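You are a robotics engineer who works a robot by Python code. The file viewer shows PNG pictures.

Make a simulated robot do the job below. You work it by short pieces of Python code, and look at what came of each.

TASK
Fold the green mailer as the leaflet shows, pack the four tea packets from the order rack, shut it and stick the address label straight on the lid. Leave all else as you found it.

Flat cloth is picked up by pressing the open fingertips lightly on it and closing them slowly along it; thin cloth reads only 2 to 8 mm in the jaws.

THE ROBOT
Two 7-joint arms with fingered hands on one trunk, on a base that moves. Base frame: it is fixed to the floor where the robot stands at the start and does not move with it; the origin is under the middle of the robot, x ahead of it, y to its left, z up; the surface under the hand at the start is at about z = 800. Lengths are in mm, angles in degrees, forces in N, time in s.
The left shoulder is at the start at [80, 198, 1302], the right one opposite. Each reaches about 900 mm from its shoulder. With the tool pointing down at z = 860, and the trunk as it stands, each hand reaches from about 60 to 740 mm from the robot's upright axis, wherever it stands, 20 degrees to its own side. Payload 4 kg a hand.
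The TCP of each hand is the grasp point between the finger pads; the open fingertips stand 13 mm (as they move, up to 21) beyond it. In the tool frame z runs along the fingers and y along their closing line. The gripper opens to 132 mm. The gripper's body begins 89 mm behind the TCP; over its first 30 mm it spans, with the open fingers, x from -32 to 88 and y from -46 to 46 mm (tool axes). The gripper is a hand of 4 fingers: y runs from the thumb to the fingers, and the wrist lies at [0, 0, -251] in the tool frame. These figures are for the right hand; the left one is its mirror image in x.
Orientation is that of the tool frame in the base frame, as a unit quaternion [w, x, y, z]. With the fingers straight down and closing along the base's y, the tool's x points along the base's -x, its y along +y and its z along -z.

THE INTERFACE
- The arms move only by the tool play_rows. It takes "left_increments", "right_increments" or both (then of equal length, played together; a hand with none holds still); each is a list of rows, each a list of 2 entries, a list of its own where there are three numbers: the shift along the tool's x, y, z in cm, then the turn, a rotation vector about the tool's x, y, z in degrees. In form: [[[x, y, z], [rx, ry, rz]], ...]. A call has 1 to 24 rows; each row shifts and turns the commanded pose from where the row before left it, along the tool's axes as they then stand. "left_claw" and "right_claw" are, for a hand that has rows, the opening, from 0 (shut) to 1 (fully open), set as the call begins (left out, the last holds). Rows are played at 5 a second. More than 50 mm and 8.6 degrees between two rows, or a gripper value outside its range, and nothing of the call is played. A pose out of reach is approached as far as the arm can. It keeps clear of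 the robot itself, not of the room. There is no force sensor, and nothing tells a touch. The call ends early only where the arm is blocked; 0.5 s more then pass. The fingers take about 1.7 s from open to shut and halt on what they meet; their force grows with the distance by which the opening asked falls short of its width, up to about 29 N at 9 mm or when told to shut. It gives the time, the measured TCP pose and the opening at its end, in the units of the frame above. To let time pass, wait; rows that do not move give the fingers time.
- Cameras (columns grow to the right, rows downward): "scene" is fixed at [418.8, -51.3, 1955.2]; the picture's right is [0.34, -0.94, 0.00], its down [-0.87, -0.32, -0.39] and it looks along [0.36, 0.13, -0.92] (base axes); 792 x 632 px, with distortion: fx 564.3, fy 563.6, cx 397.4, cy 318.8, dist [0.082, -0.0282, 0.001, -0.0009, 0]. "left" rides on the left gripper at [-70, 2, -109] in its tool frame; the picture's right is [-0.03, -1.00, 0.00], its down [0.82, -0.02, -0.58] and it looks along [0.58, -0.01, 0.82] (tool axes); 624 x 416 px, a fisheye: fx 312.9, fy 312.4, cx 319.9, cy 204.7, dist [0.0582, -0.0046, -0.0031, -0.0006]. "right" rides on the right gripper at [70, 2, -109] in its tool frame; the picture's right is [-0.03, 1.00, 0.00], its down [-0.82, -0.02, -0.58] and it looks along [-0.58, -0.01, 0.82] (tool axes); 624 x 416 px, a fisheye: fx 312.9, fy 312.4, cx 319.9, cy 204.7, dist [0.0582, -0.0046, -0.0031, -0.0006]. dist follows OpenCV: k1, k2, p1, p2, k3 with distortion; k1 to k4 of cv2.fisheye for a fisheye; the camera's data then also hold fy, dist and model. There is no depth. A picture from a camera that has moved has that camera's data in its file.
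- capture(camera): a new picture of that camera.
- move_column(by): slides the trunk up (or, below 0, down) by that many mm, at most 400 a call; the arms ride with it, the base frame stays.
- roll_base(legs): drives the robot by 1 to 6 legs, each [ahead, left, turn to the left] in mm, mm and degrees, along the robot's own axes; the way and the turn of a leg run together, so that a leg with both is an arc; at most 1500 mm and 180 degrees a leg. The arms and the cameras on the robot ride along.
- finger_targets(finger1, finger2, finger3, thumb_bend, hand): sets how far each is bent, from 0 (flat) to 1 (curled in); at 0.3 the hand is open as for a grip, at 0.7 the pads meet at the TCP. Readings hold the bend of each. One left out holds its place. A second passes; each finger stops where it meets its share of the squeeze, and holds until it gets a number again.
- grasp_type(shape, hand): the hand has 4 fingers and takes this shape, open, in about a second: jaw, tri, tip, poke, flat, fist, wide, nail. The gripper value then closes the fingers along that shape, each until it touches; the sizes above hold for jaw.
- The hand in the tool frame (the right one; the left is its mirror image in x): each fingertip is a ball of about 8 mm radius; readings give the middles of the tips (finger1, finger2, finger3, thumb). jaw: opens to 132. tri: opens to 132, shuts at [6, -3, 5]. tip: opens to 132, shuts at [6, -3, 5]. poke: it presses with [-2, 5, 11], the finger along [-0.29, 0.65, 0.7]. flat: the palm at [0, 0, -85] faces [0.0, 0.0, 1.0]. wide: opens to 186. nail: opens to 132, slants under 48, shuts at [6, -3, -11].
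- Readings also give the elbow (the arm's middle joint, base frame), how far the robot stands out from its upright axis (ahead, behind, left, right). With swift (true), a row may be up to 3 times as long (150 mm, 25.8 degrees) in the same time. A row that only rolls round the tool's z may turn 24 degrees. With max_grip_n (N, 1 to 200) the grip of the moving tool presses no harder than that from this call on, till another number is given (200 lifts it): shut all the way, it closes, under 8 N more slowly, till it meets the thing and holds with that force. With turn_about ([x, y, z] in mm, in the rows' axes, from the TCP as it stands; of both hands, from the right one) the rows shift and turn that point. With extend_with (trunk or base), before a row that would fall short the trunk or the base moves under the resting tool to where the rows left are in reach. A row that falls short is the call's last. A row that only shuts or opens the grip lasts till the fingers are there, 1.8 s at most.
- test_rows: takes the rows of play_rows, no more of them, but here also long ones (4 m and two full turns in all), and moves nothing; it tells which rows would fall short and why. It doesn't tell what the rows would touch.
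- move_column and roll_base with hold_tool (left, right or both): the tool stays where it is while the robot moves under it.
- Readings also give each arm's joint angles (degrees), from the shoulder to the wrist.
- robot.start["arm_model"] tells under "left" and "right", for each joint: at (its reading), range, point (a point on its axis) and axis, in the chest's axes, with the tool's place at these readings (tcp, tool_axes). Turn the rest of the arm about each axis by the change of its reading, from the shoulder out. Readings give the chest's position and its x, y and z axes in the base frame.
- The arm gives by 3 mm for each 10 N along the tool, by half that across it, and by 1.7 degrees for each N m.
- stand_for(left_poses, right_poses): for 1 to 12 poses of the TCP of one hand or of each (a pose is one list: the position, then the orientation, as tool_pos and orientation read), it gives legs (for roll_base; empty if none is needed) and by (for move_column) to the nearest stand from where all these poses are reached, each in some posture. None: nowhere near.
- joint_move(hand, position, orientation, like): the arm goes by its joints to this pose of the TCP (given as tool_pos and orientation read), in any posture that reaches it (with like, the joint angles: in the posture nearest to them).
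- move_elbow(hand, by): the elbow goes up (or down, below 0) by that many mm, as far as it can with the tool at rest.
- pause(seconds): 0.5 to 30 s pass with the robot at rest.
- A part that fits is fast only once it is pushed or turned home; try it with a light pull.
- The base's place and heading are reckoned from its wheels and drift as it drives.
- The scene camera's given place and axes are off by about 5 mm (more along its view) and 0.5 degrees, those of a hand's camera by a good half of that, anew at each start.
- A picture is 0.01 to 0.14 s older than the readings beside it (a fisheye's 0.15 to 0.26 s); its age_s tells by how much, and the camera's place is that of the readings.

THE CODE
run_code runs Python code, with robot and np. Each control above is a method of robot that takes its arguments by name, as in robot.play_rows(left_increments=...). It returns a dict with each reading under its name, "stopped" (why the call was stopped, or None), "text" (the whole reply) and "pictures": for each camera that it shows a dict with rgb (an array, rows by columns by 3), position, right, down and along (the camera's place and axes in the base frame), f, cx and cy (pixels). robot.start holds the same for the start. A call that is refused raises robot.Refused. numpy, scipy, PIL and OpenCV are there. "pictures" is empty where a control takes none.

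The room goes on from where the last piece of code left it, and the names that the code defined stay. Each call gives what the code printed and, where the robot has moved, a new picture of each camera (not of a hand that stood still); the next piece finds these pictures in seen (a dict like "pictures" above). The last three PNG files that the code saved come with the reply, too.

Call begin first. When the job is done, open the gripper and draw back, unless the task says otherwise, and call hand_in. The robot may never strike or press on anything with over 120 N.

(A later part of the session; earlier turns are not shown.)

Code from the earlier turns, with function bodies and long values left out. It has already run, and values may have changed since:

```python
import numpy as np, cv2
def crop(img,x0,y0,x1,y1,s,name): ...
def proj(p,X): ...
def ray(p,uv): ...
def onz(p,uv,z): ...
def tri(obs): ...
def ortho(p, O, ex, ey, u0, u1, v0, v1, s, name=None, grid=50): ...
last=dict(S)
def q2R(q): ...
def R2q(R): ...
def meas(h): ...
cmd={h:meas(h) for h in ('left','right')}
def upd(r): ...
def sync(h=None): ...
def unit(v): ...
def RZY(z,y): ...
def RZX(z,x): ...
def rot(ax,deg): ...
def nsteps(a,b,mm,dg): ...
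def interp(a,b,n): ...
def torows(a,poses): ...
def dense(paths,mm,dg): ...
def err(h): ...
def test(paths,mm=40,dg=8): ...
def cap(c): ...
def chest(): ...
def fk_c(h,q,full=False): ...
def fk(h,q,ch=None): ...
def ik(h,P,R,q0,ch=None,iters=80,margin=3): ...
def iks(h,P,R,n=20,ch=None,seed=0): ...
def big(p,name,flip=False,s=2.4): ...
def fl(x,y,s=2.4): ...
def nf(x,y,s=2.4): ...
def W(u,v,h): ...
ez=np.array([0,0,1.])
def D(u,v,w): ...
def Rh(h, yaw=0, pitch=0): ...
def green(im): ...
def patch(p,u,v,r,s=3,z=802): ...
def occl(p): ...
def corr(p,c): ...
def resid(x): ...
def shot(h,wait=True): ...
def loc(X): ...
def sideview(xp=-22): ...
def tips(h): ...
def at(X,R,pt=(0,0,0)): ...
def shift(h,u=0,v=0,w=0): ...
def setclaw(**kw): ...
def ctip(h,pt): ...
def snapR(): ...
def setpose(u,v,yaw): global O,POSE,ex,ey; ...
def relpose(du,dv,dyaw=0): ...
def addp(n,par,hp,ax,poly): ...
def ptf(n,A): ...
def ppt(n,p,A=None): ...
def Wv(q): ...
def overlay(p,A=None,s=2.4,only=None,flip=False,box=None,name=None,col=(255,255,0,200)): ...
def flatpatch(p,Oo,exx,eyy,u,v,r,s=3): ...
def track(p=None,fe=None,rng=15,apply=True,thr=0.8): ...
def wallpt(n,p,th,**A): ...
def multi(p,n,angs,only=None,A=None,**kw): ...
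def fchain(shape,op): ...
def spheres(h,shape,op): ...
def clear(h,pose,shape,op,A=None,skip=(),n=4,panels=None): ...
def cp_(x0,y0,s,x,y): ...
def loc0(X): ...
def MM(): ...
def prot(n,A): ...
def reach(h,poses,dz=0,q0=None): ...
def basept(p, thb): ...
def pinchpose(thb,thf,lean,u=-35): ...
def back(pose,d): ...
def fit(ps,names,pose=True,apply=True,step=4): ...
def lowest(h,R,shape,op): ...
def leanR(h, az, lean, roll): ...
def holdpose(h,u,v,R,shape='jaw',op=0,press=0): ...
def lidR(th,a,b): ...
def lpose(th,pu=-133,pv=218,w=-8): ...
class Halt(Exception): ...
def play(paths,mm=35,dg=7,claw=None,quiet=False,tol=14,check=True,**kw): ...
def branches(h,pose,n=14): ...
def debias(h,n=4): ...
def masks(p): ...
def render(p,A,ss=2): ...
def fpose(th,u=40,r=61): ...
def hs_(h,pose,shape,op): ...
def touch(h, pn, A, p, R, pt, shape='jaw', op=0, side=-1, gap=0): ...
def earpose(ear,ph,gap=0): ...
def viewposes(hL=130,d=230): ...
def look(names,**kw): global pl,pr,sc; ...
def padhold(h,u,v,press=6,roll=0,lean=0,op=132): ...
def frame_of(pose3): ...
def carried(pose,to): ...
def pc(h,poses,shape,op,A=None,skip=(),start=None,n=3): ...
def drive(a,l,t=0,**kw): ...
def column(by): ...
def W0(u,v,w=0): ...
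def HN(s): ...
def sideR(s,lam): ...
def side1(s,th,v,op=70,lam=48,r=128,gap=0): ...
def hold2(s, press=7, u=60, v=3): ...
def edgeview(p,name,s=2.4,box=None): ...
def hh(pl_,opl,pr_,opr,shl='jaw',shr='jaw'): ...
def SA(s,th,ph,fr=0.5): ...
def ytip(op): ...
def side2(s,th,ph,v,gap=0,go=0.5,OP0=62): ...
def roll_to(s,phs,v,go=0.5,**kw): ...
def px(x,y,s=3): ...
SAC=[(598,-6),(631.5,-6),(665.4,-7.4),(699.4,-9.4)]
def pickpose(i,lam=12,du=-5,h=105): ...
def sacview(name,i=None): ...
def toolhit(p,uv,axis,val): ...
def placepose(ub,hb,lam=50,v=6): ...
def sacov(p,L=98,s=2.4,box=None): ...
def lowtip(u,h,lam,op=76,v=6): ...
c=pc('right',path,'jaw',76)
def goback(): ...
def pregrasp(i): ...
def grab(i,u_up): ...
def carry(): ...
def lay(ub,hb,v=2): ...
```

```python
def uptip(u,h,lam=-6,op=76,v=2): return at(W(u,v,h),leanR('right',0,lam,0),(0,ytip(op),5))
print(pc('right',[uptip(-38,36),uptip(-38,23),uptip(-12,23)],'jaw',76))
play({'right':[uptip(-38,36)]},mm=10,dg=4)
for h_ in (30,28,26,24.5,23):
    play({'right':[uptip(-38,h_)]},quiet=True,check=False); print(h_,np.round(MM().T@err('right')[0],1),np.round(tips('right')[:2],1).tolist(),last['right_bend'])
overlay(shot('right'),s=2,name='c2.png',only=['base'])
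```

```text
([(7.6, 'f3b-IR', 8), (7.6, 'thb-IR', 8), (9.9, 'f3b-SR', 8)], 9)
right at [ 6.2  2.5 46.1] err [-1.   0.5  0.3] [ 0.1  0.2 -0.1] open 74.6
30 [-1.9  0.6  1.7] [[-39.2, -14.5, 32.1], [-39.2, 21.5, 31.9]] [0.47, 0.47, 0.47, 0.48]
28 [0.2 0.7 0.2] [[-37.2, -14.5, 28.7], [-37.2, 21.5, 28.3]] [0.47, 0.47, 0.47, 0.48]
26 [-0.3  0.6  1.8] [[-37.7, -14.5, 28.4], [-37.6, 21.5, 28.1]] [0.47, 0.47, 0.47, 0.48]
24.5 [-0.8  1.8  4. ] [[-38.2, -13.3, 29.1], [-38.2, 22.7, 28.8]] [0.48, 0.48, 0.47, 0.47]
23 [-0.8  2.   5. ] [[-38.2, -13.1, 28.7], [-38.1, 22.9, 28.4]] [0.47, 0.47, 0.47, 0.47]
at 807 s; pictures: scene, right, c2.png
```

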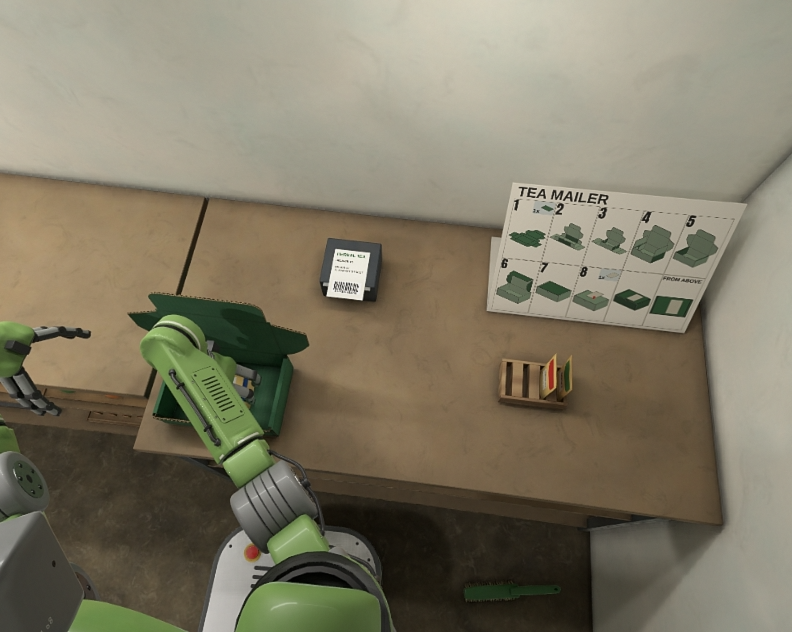

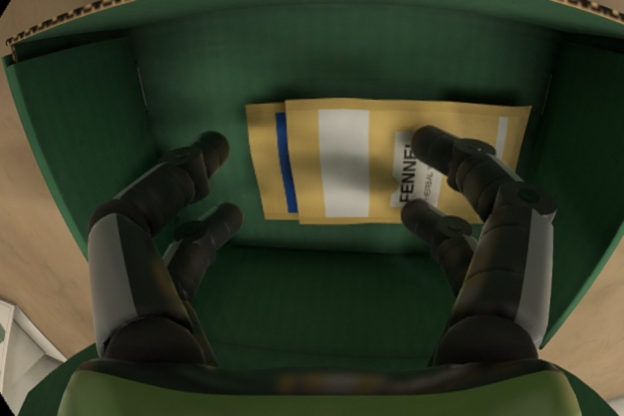

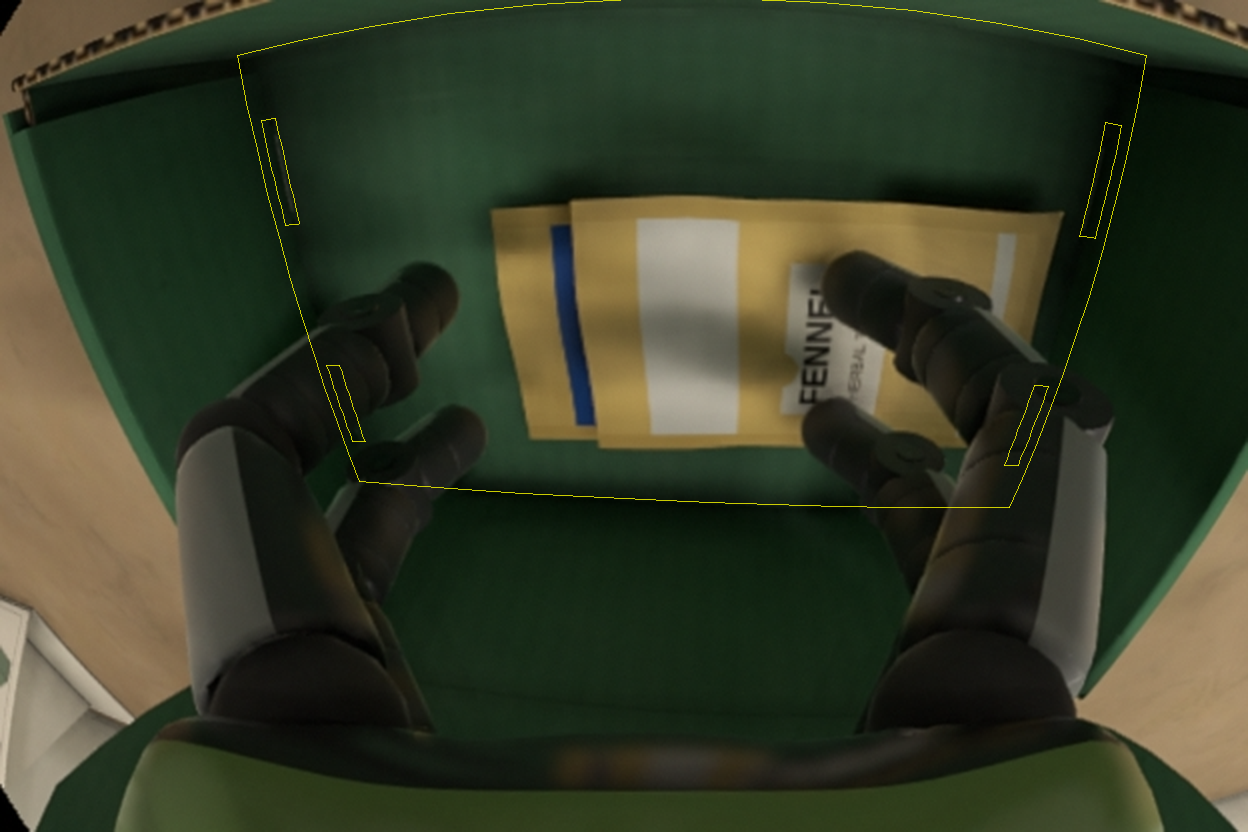

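```python
play({'right':[uptip(-38,26.5)]},quiet=True,check=False)
play({'right':[uptip(-13,26.5)]},mm=3)
play({'right':[uptip(-13,40)]},mm=8)
overlay(shot('right'),s=2,name='c2.png',only=['base'])
```

```text
right at [32.3  1.2 38.3] err [ 0.  -0.7  2. ] [ 0.1  0.1 -0.1] open 75.2
right at [35.5  3.4 50.2] err [3.3 1.4 0.4] [-0.1  0.1 -0. ] open 75.1
at 811 s; pictures: scene, right, c2.png
```

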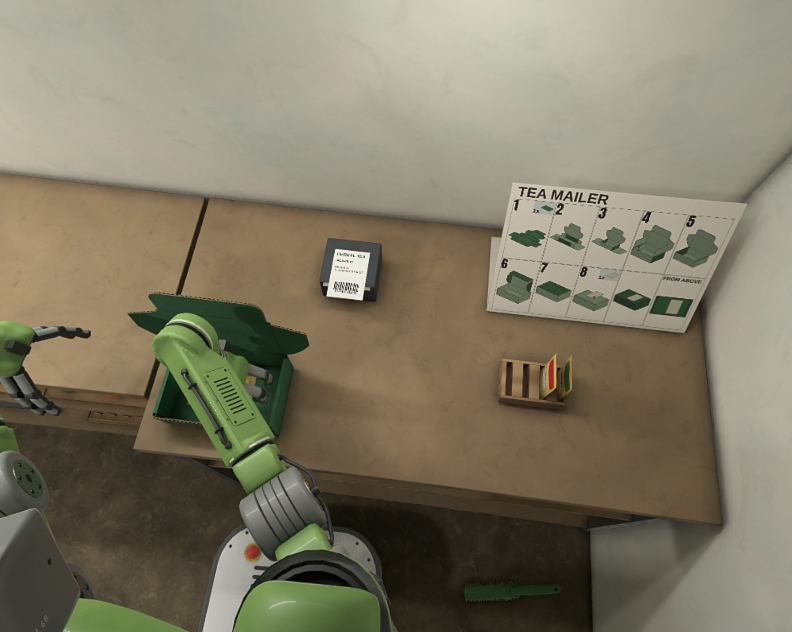

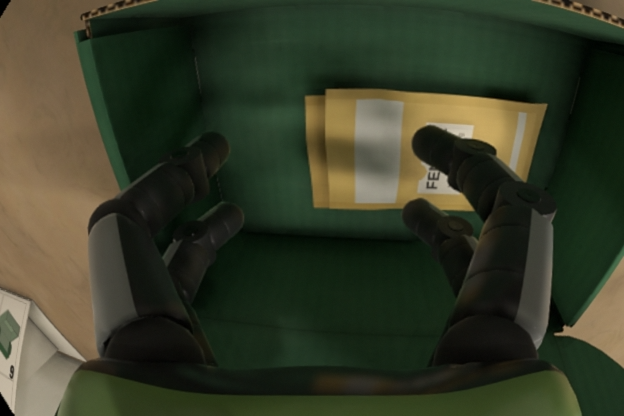

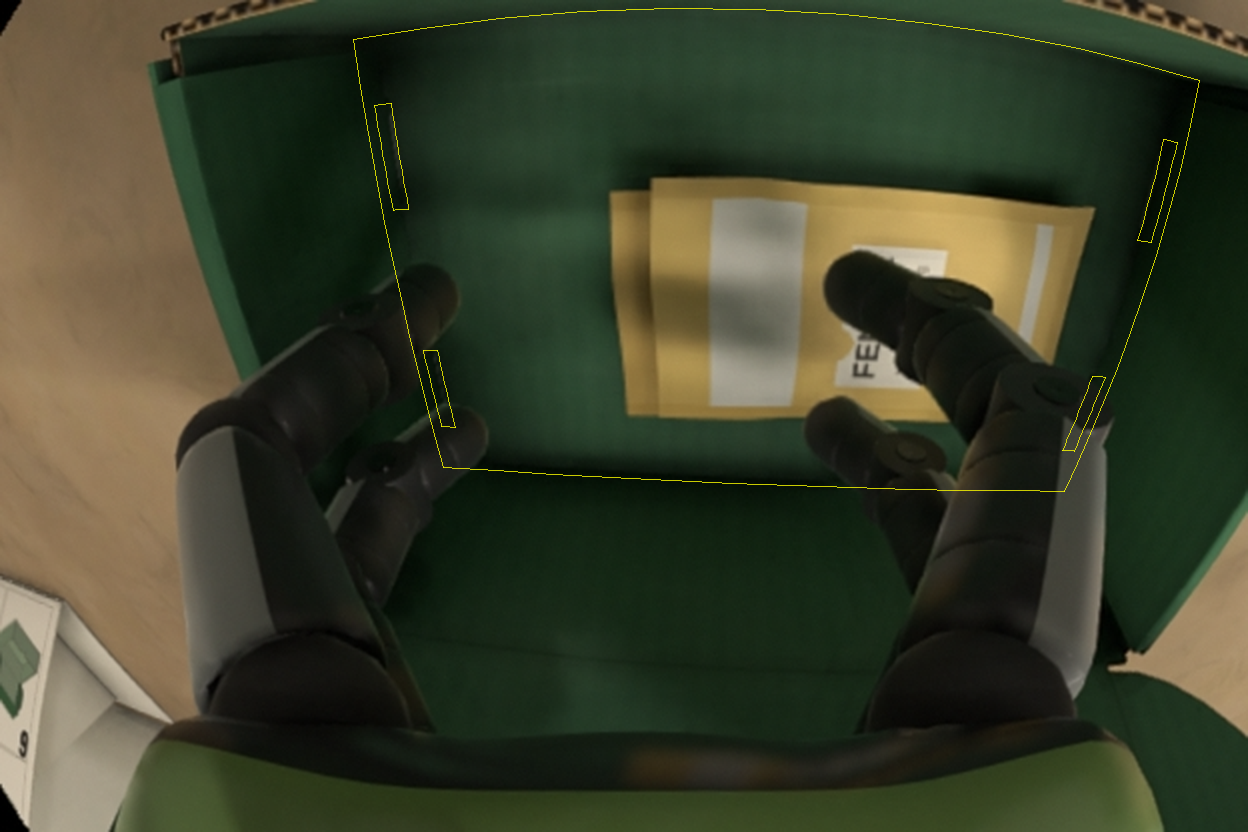

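```python
SAC[2]=(670,-7.4)
goback()
g,p=pregrasp(2)
for ub,hb in ((-54,24),(-54,33)):
    print([clear('right',placepose(ub,hb,lam,v=2),'jaw',76,n=1) for lam in (46,48,50,52,54)])
```

```text
([(10.4, 'f3b-IR', 0), (10.4, 'thb-IR', 0), (11.4, 'f3b-SR', 0)], 48)
right at [ 33.6   1.8 136.6] err [0.1 1.8 1.2] [-0.1  0.1 -0.3] open 75.1
right at [447.8  81.1 165. ] err [ 1.4 -2.3  0. ] [-0.1  0.2 -0.1] open 24.5
right at [631.1  92.3 160.3] err [ 1.  -0.7  0.4] [0.1 0.3 0.1] open 24.5
right at [629.8  93.4 137.2] err [-0.3  0.4  0.3] [ 0.2  0.3 -0. ] open 24.5
[[(6.1, 'f3a-IR')], [(1.3, 'f3a-IR')], [(-2.1, 'f3a-IR')], [(-5.2, 'f3a-IR')], [(-8.2, 'f3a-IR')]]
[[(12.8, 'f3a-SR')], [(7.4, 'f3a-SR')], [(2.3, 'f3a-IR')], [(-2.5, 'f3a-IR')], [(-5.2, 'f3a-IR')]]
at 821 s; pictures: scene, right, c1.png
```

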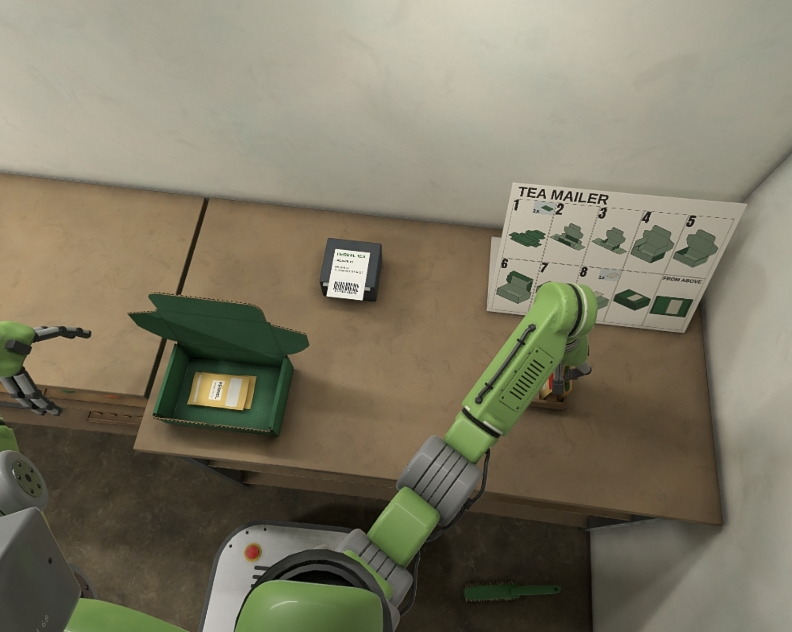

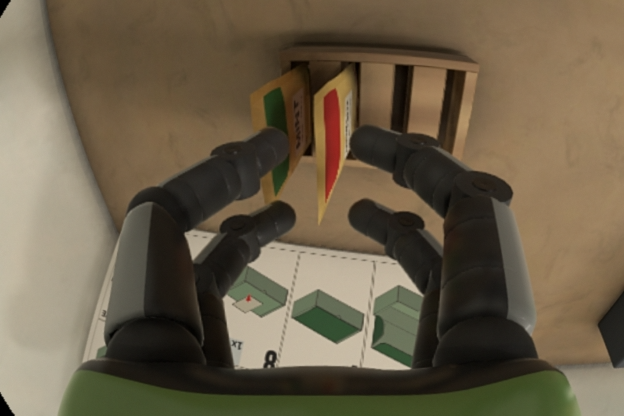

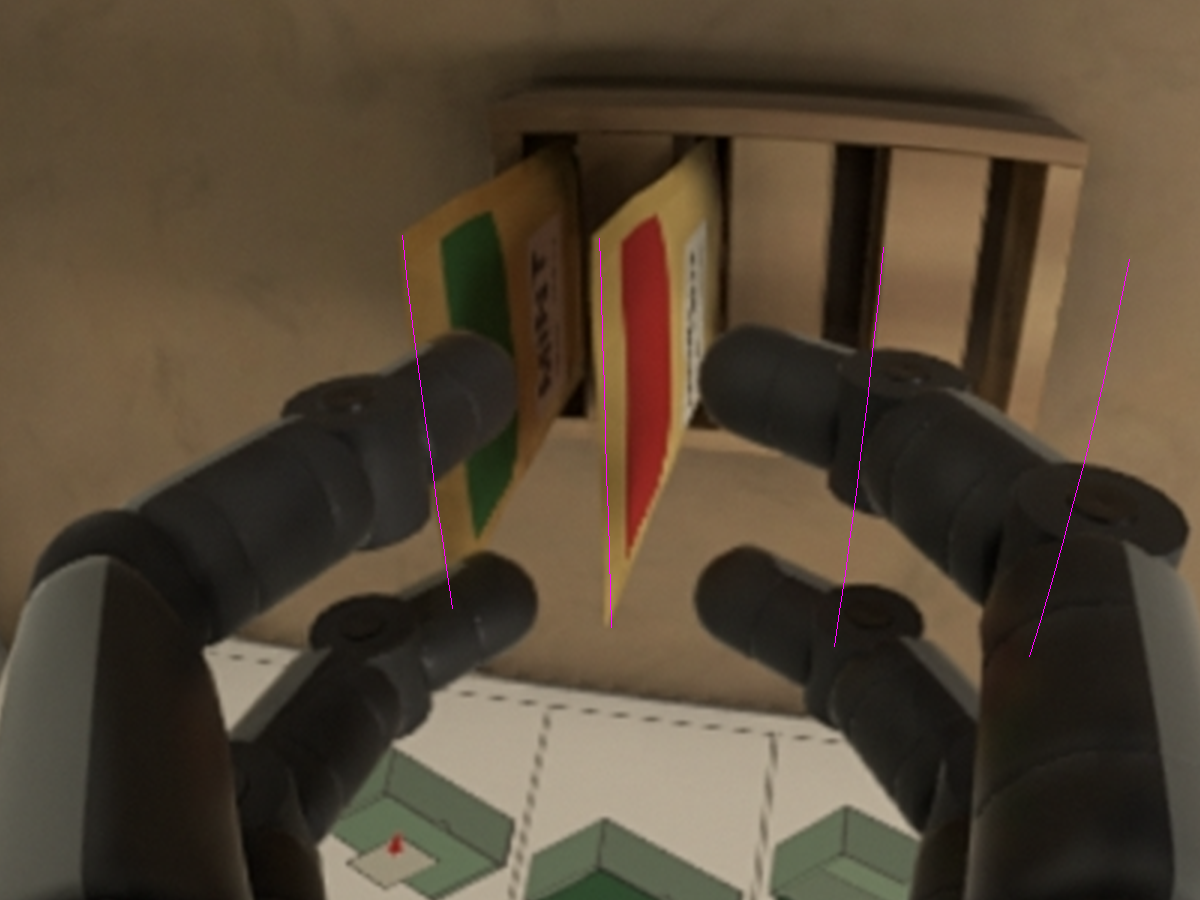

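```python
def laypath(ub,hb,v,lam0,op=60):
    path=[]
    for a,lam in ((22,lam0-6),(15,lam0-15),(9,lam0-24)):
        a=np.radians(a); path.append(lowtip(ub+100*np.cos(a)+11*np.sin(a),hb+100*np.sin(a)-11*np.cos(a),lam,op=op,v=v))
    path.append(lowtip(ub+128,hb+2,10,op=op,v=v))
    return path
def lay2(ub,hb,v=2,lam0=48):
    play({'right':[placepose(ub,hb+35,lam0,v=v)]},mm=20)
    play({'right':[placepose(ub,hb,lam0,v=v)]},mm=8)
    for op in (20,40,60):
        play({'right':[cmd['right']]},claw={'right':op/132},check=False,quiet=True)
    play({'right':laypath(ub,hb,v,lam0)},mm=6,dg=4)
    overlay(shot('right'),s=2,name='c3.png',only=['base'])
c=pc('right',laypath(-58,23,2,48),'jaw',60,start=placepose(-58,23,48,v=2)); print(c); assert c[0][0][0]>3.5
grab(2,665.4)
carry()
lay2(-58,23)
```

```text
([(-2.3, 'f3a-IR', 11), (-2.3, 'tha-IR', 11), (-0.9, 'f3a-SR', 11)], 12)
Traceback (most recent call last):
  File "code142", line 14, in <module>
    c=pc('right',laypath(-58,23,2,48),'jaw',60,start=placepose(-58,23,48,v=2)); print(c); assert c[0][0][0]>3.5
                                                                                                 ^^^^^^^^^^^^^^
AssertionError
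at 821 s; pictures: none, as the robot has not moved
```

```python
def laypath(ub,hb,v,lam0,op=60):
    path=[]
    for a,lam in ((22,lam0-8),(16,lam0-20)):
        a=np.radians(a); path.append(lowtip(ub+100*np.cos(a)+11*np.sin(a),hb+100*np.sin(a)-11*np.cos(a),lam,op=op,v=v))
    path.append(lowtip(ub+112,hb+11,16,op=op,v=v))
    path.append(lowtip(ub+126,hb+13,4,op=op,v=v))
    return path
c=pc('right',laypath(-58,23,2,48),'jaw',60,start=placepose(-58,23,48,v=2)); print(c); assert c[0][0][0]>3.5
grab(2,665.4)
carry()
lay2(-58,23)
```

```text
([(7.5, 'f3a-IR', 9), (7.5, 'tha-IR', 9), (7.6, 'f3b-IR', 10)], 11)
right at [632.1  94.4 118.8] err [ 2.   1.4 -0.1] [ 0.2  0.3 -0. ] open 24.5
right at [626.9  95.9 109.6] err [ 1.4  3.3 -0.3] [ 0.2  0.3 -0. ] open 24.5
0.1 [[17.6, 3.8, 5.5], [-17.8, 4.8, 5.4], [-18.0, -7.1, 4.5], [18.0, -8.2, 4.2]]
right at [628.9  95.  169.1] err [ 0.4  2.2 -0.9] [0.1 0.4 0.3] open 0.1
right at [ 27.3   7.7 164.8] err [0.7 1.7 0.9] [-0.2  0.2 -0.3] open 0.0
right at [ 20.    2.4 126. ] err [ 1.4  0.4 -0.9] [-0.1  0.2 -0.2] open 0.0
right at [19.5  3.  92. ] err [1.  1.  0.1] [-0.1  0.2 -0.2] open 0.0
right at [30.9  1.3 44.7] err [ 0.4 -0.7  1.1] [ 0.2  0.3 -0. ] open 60.0
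at 841 s; pictures: scene, right, c1.png, c2.png, c3.png
```

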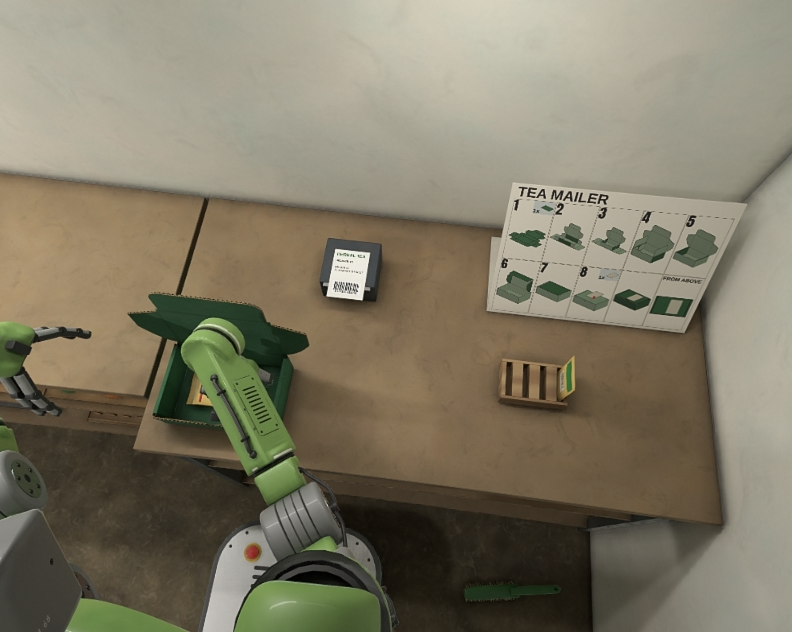

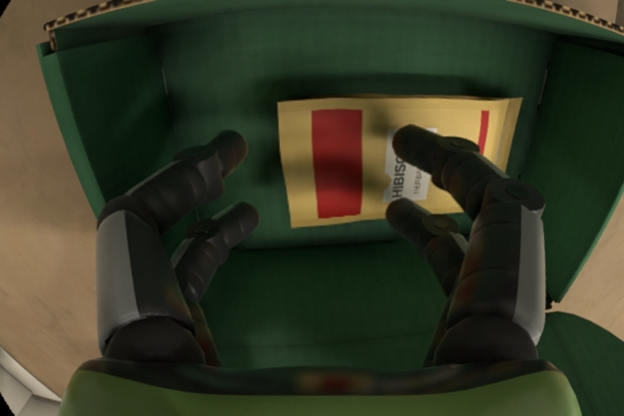

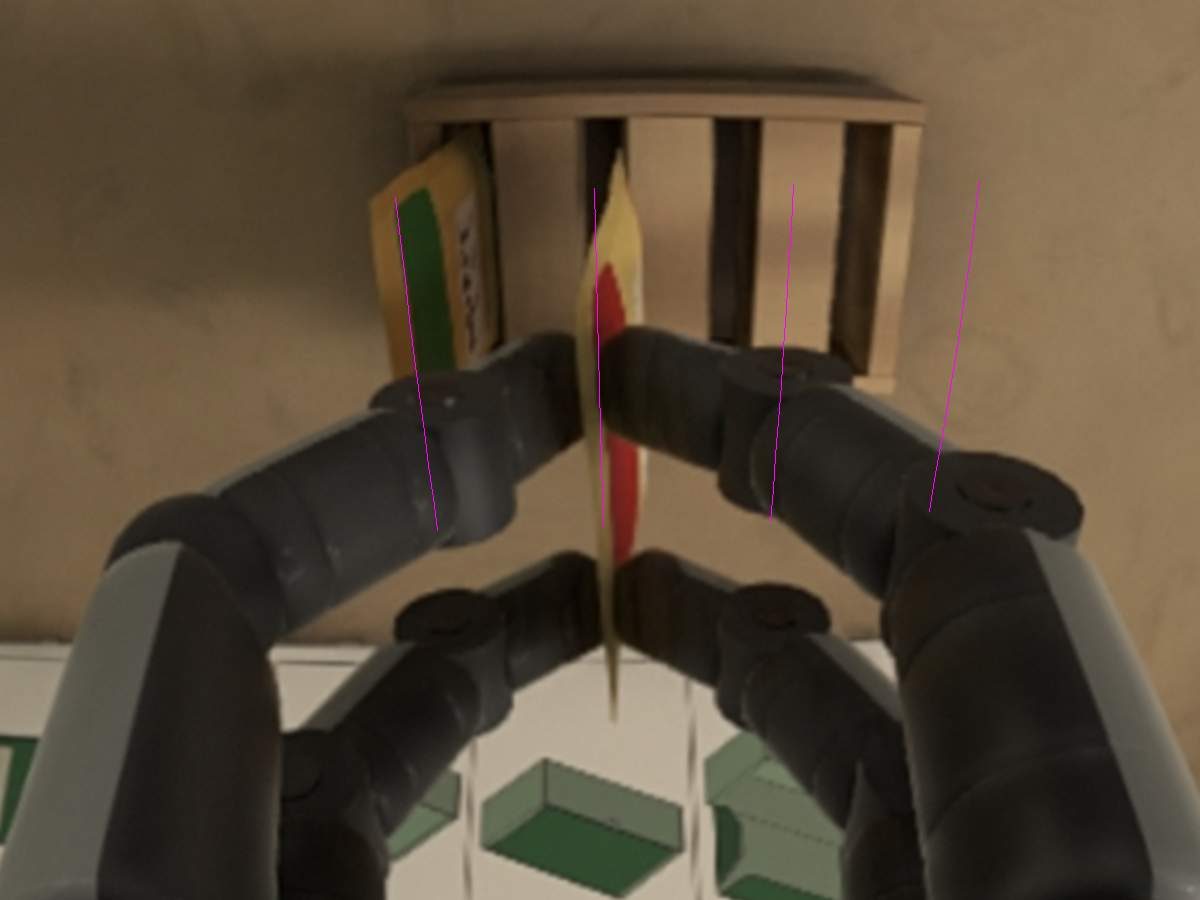

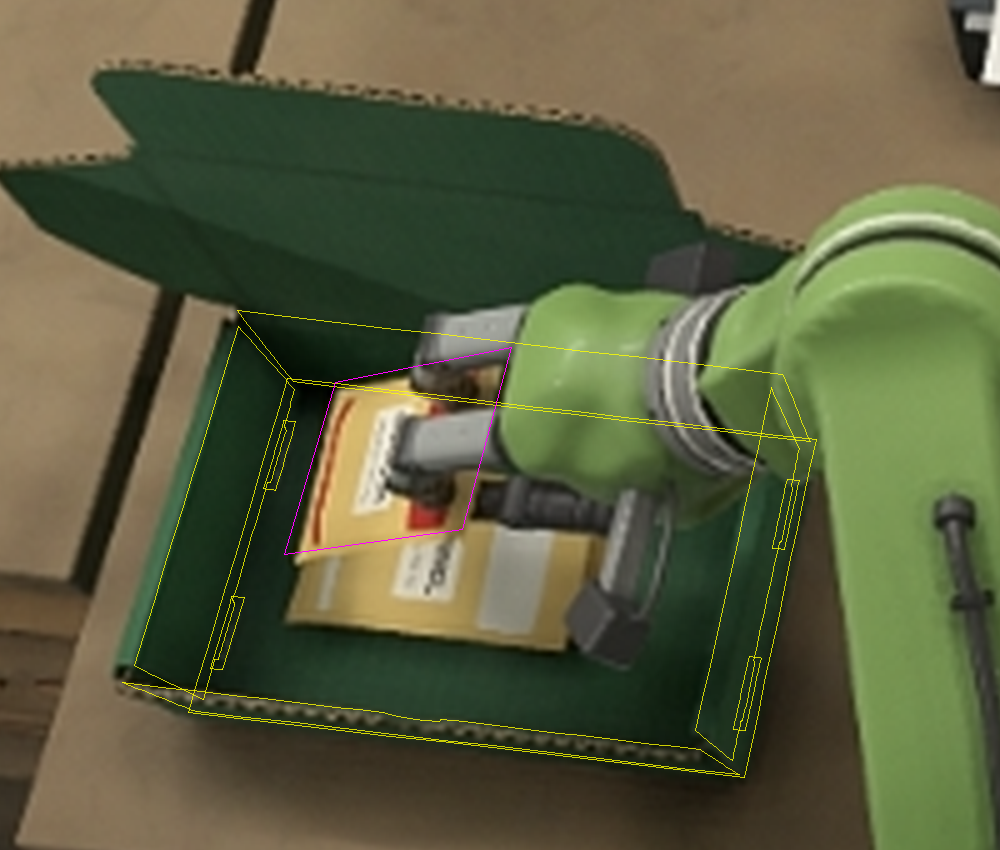

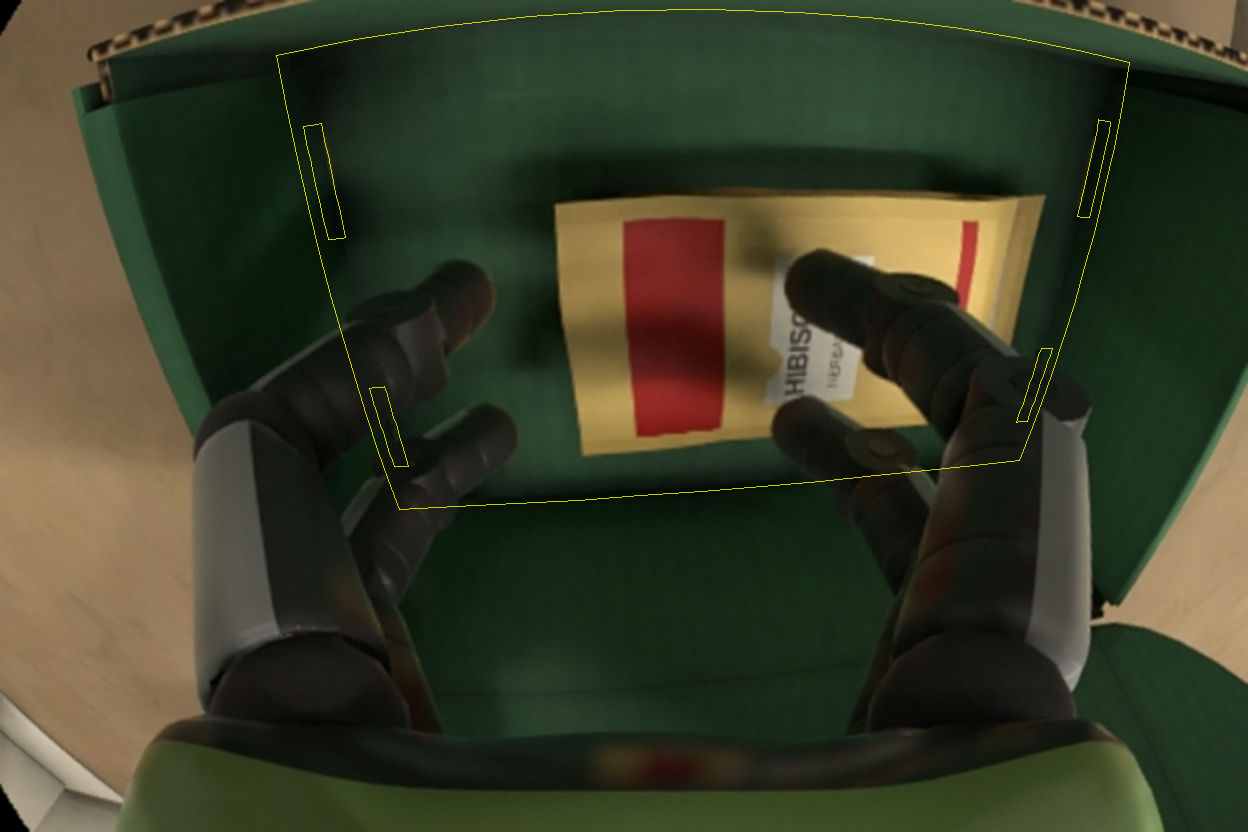

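```python
SAC[3]=(704,-9.4)
goback()
g,p=pregrasp(3)
for ub in (-54,-51,-48):
    print(pc('right',laypath(ub,32,2,48),'jaw',60,start=placepose(ub,32,48,v=2)))
```

```text
([(9.2, 'f3b-IR', 0), (9.2, 'thb-IR', 0), (10.1, 'f3b-SR', 0)], 46)
right at [ 35.9   0.5 134. ] err [ 2.4  0.5 -1.4] [-0.1  0.3 -0.2] open 60.0
right at [445.1  83.1 165.3] err [-1.2 -0.3  0.3] [-0.2  0.1 -0.1] open 24.3
right at [664.4  95.6 160.4] err [0.2 2.4 0.5] [-0.   0.1  0.1] open 24.3
right at [664.2  93.6 135.4] err [ 0.1  0.5 -1.5] [-0.  -0.   0.1] open 24.3
([(5.6, 'f3b-IR', 10), (5.6, 'thb-IR', 10), (6.5, 'f3b-SR', 10)], 11)
([(2.6, 'f3b-IR', 10), (2.6, 'thb-IR', 10), (3.5, 'f3b-SR', 10)], 11)
([(-0.3, 'f3b-IR', 10), (-0.3, 'thb-IR', 10), (0.5, 'f3b-SR', 10)], 11)
at 851 s; pictures: scene, right, c1.png
```

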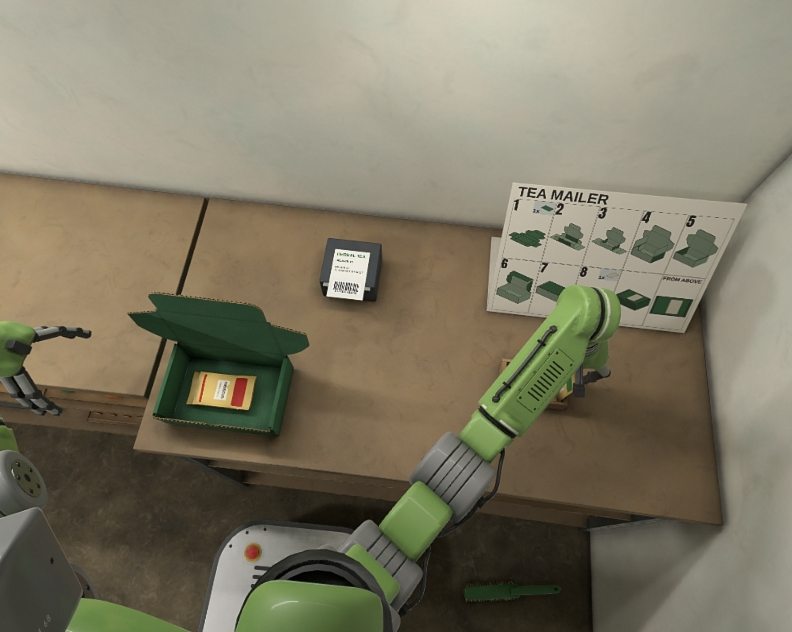

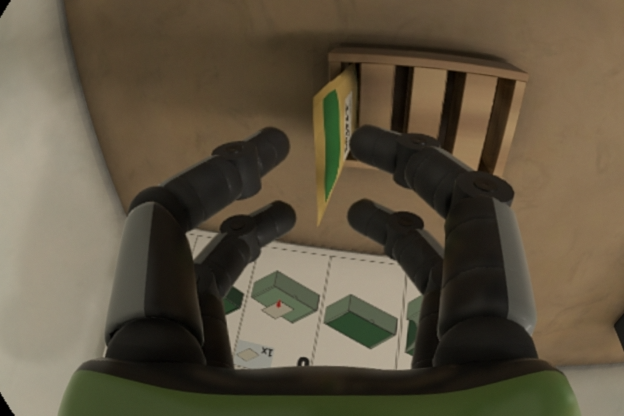

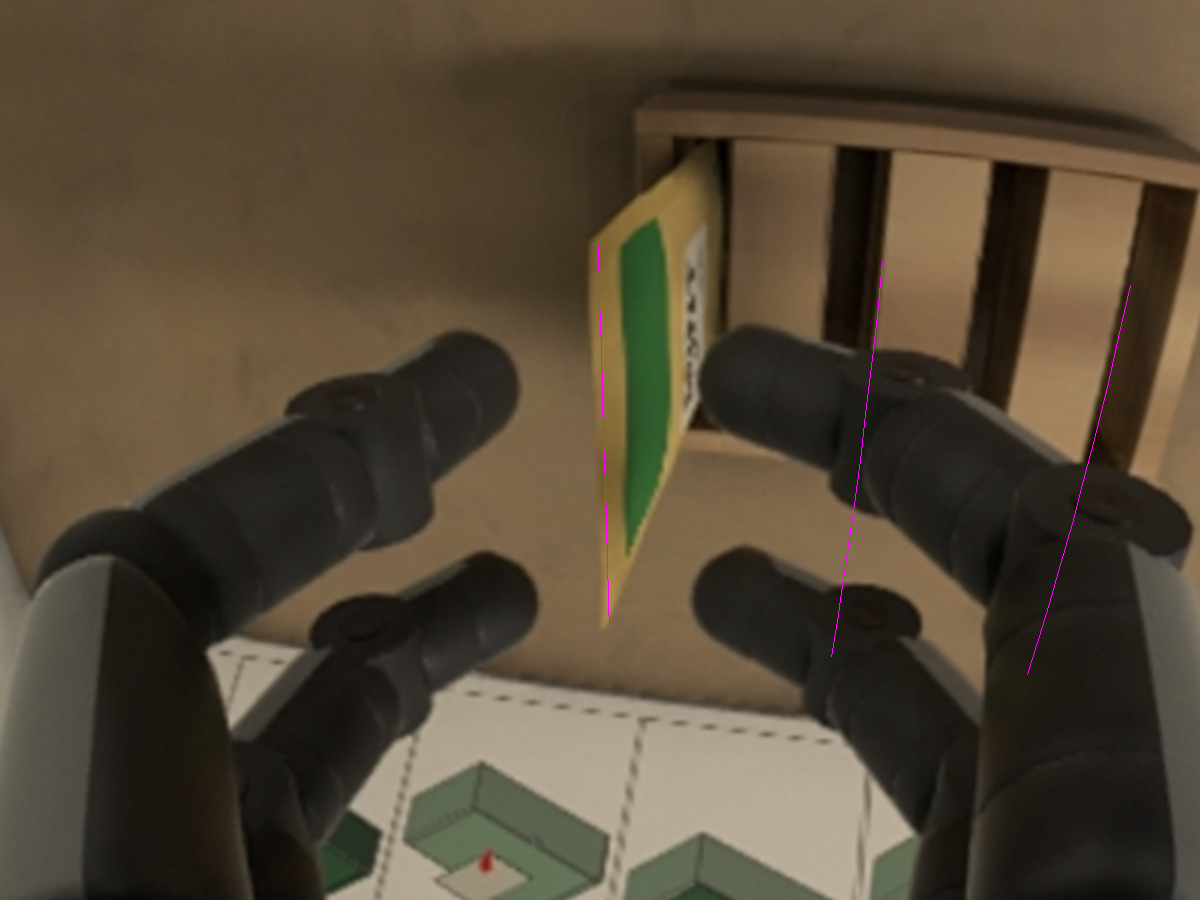

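```python
def laypath(ub,hb,v,lam0,op=60):
    path=[]
    for a,lam in ((23,lam0-11),(18,lam0-25)):
        a=np.radians(a); path.append(lowtip(ub+100*np.cos(a)+11*np.sin(a),hb+100*np.sin(a)-11*np.cos(a),lam,op=op,v=v))
    path.append(lowtip(ub+110,hb+16,12,op=op,v=v))
    path.append(lowtip(ub+122,hb+19,0,op=op,v=v))
    return path
c=pc('right',laypath(-47,32,2,46),'jaw',60,start=placepose(-47,32,46,v=2)); print(c); assert c[0][0][0]>3.5
grab(3,699.4)
carry()
lay2(-47,32,lam0=46)
```

```text
([(6.0, 'f3b-IR', 12), (6.0, 'thb-IR', 12), (7.0, 'f3b-SR', 12)], 13)
right at [666.1  93.7 119.3] err [2.  0.6 0.4] [-0.  -0.   0.1] open 24.3
right at [659.8  94.  108.1] err [ 0.3  1.2 -1.8] [-0.  -0.   0.1] open 24.3
0.0 [[18.0, 8.4, 5.5], [-18.2, 6.3, 4.7], [-18.0, -5.9, 5.8], [17.8, -4.1, 4.9]]
right at [664.2  93.6 169.1] err [ 1.6  0.7 -0.9] [ 0.1  0.2 -0.1] open 0.0
right at [ 25.7   6.5 163.7] err [-0.9  0.4 -0.2] [-0.5 -0.  -0. ] open 0.0
right at [ 27.    1.9 137.8] err [-0.1 -0.1 -0.7] [-0.2  0.1  0.2] open 0.0
right at [ 27.4   1.1 103.4] err [ 0.3 -0.9 -0.1] [-0.2  0.1  0.2] open 0.0
right at [36.7  2.4 56. ] err [-0.4  0.4  0. ] [-0.3 -0.   0.1] open 59.4
at 872 s; pictures: scene, right, c1.png, c2.png, c3.png
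```

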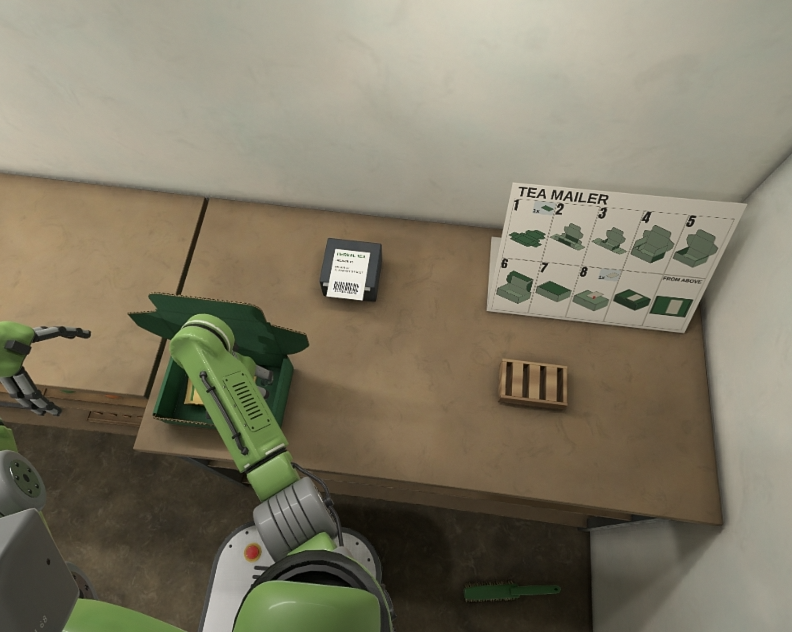

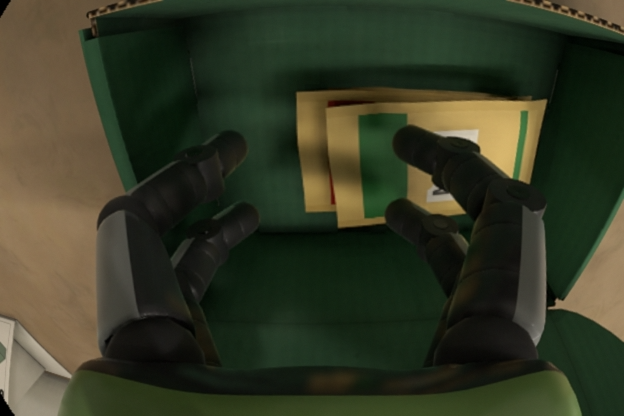

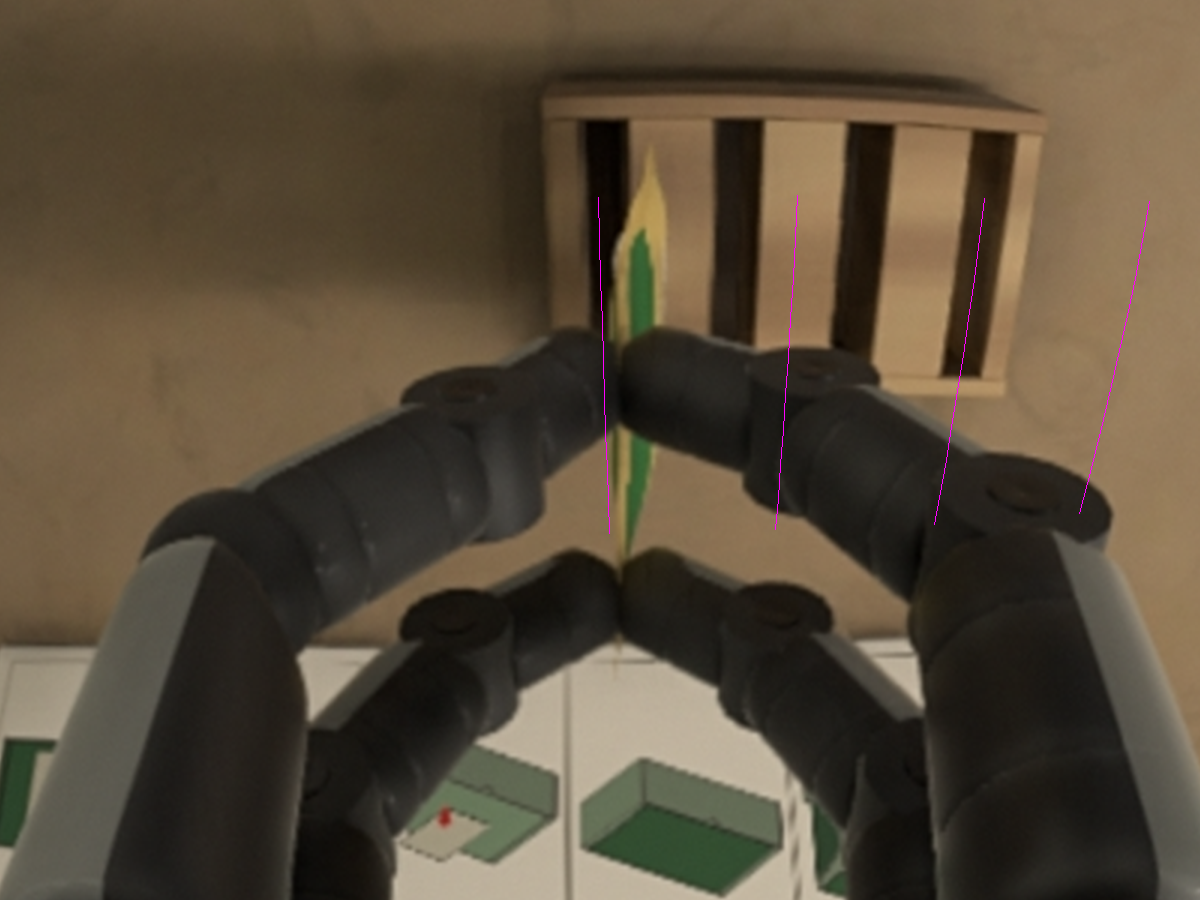

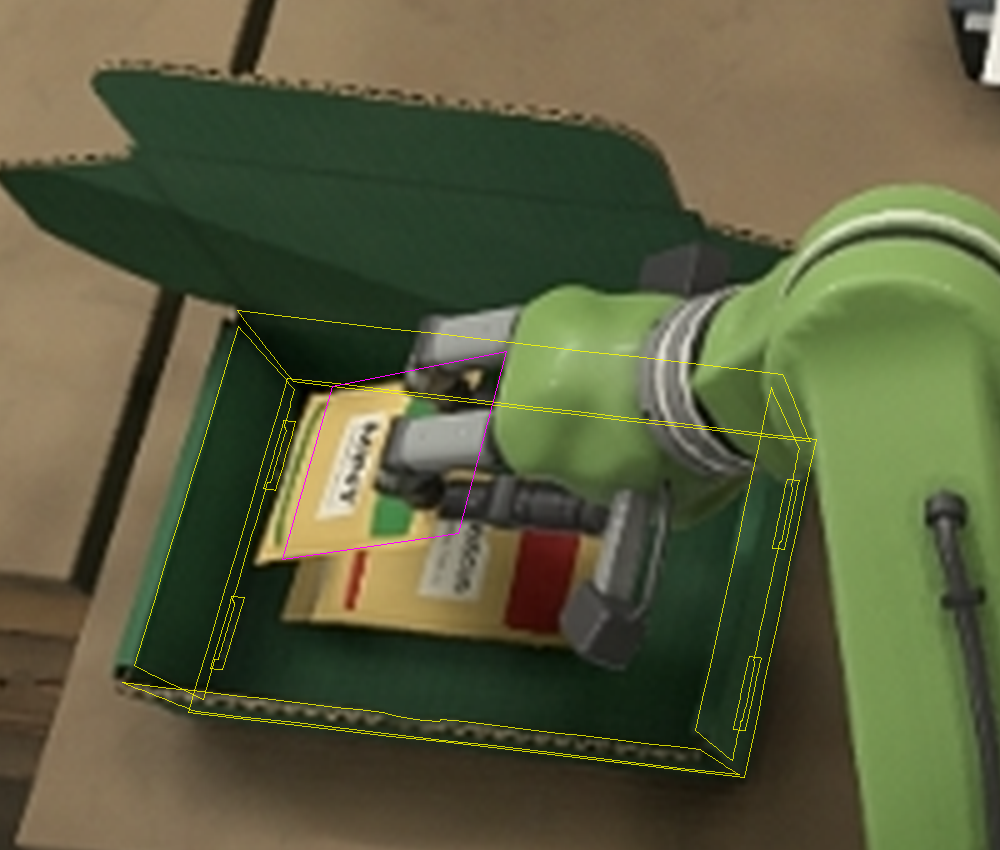

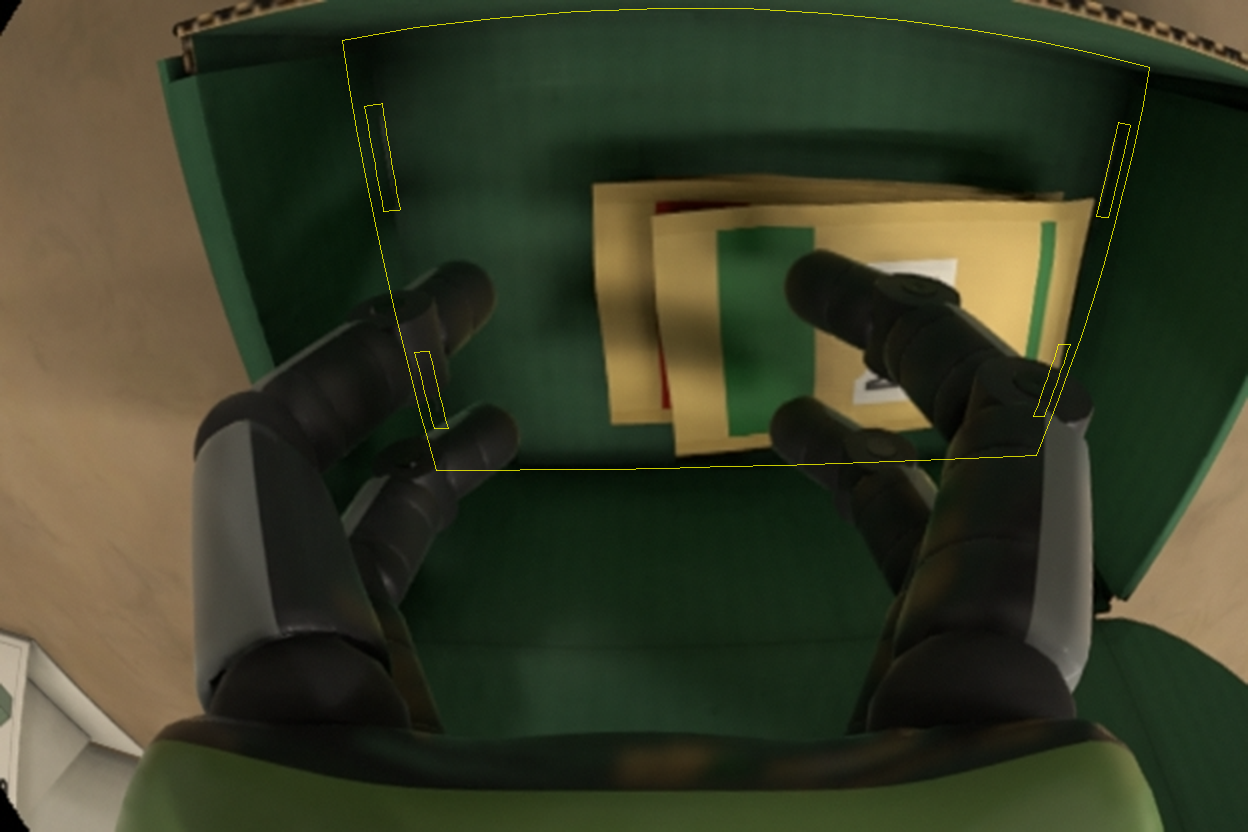

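```python
path=[lowtip(68,75,8,op=60,v=0),lowtip(80,115,20,op=60,v=0),(W(200,20,150),leanR('right',0,22,10)),(W(350,50,140),leanR('right',0,20,60))]
c=pc('right',path,'jaw',60); print(c); assert c[0][0][0]>4
play({'right':path[:2]},mm=15)
play({'right':path[2:]})
x,y,hd=last['robot x, y, heading']; rb=loc(np.array([x,y,800.])); print(rb,hd)
drive(-490-rb[1],rb[0],13-hd)
x,y,hd=last['robot x, y, heading']; print(loc(np.array([x,y,800.])),loc(meas('left')[0]),loc(meas('right')[0]))
vp=viewposes()
print(pc('left',vp['left'],'jaw',132),pc('right',vp['right'],'jaw',132))
play(vp,claw={'left':1,'right':1})
debias('left'); debias('right'); play(vp)
look(['B','lid'])
```

```text
([(8.9, 'f3b-IR', 0), (8.9, 'thb-IR', 0), (9.6, 'f3b-SR', 0)], 35)
right at [ 46.9  -1.1 132.7] err [ 0.8 -1.1  0. ] [0.  0.1 0.1] open 59.4
right at [350.2  50.8 142.4] err [0.2 0.8 2.4] [ 0.1  0.2 -0.1] open 59.4
[ 115.2 -438.4    0. ] 14.4
base [128.4, 268.8, 12.7] chest [143.8, 273.1, 1300.7]
[ 4.000e-01 -4.895e+02  0.000e+00] [-382.7  -60.9  119.2] [247.3  -9.5 141.4]
([(38.8, 'f3tip-WL', 13), (41.1, 'f3c-WL', 13), (44.7, 'f3b-WL', 13)], 14) ([(38.8, 'f3tip-WR', 7), (41.1, 'f3c-WR', 7), (44.7, 'f3b-WR', 7)], 8)
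left at [-228.9    1.3  128.8] err [ 1.1  1.3 -1.2] [ 0.2 -0.   0.2] open 130.9
right at [231.7   0.8 130.8] err [1.6 0.8 0.8] [ 0.3 -0.1 -0.2] open 131.6
debias left [ 1.2 -0.9  0. ] [0.4 0.4 1.1]
debias right [ 0.8 -0.4  1.8] [0.5 0.5 0.7]
left at [-2.293e+02 -2.000e-01  1.285e+02] err [ 0.8 -0.2 -1.5] [0.2 0.  0. ] open 130.9
right at [228.5  -0.8 129.6] err [-1.5 -0.8 -0.4] [-0.1 -0.2 -0.2] open 131.6
fit {'B': (86.1, 0.1), 'lid': (0.6, 0.1), 'u': (29.0, 0.3), 'v': (-59.1, 0.2), 'yaw': (-4.2, 0.1)}
at 887 s; pictures: scene, right, left, a.png, b.png
```

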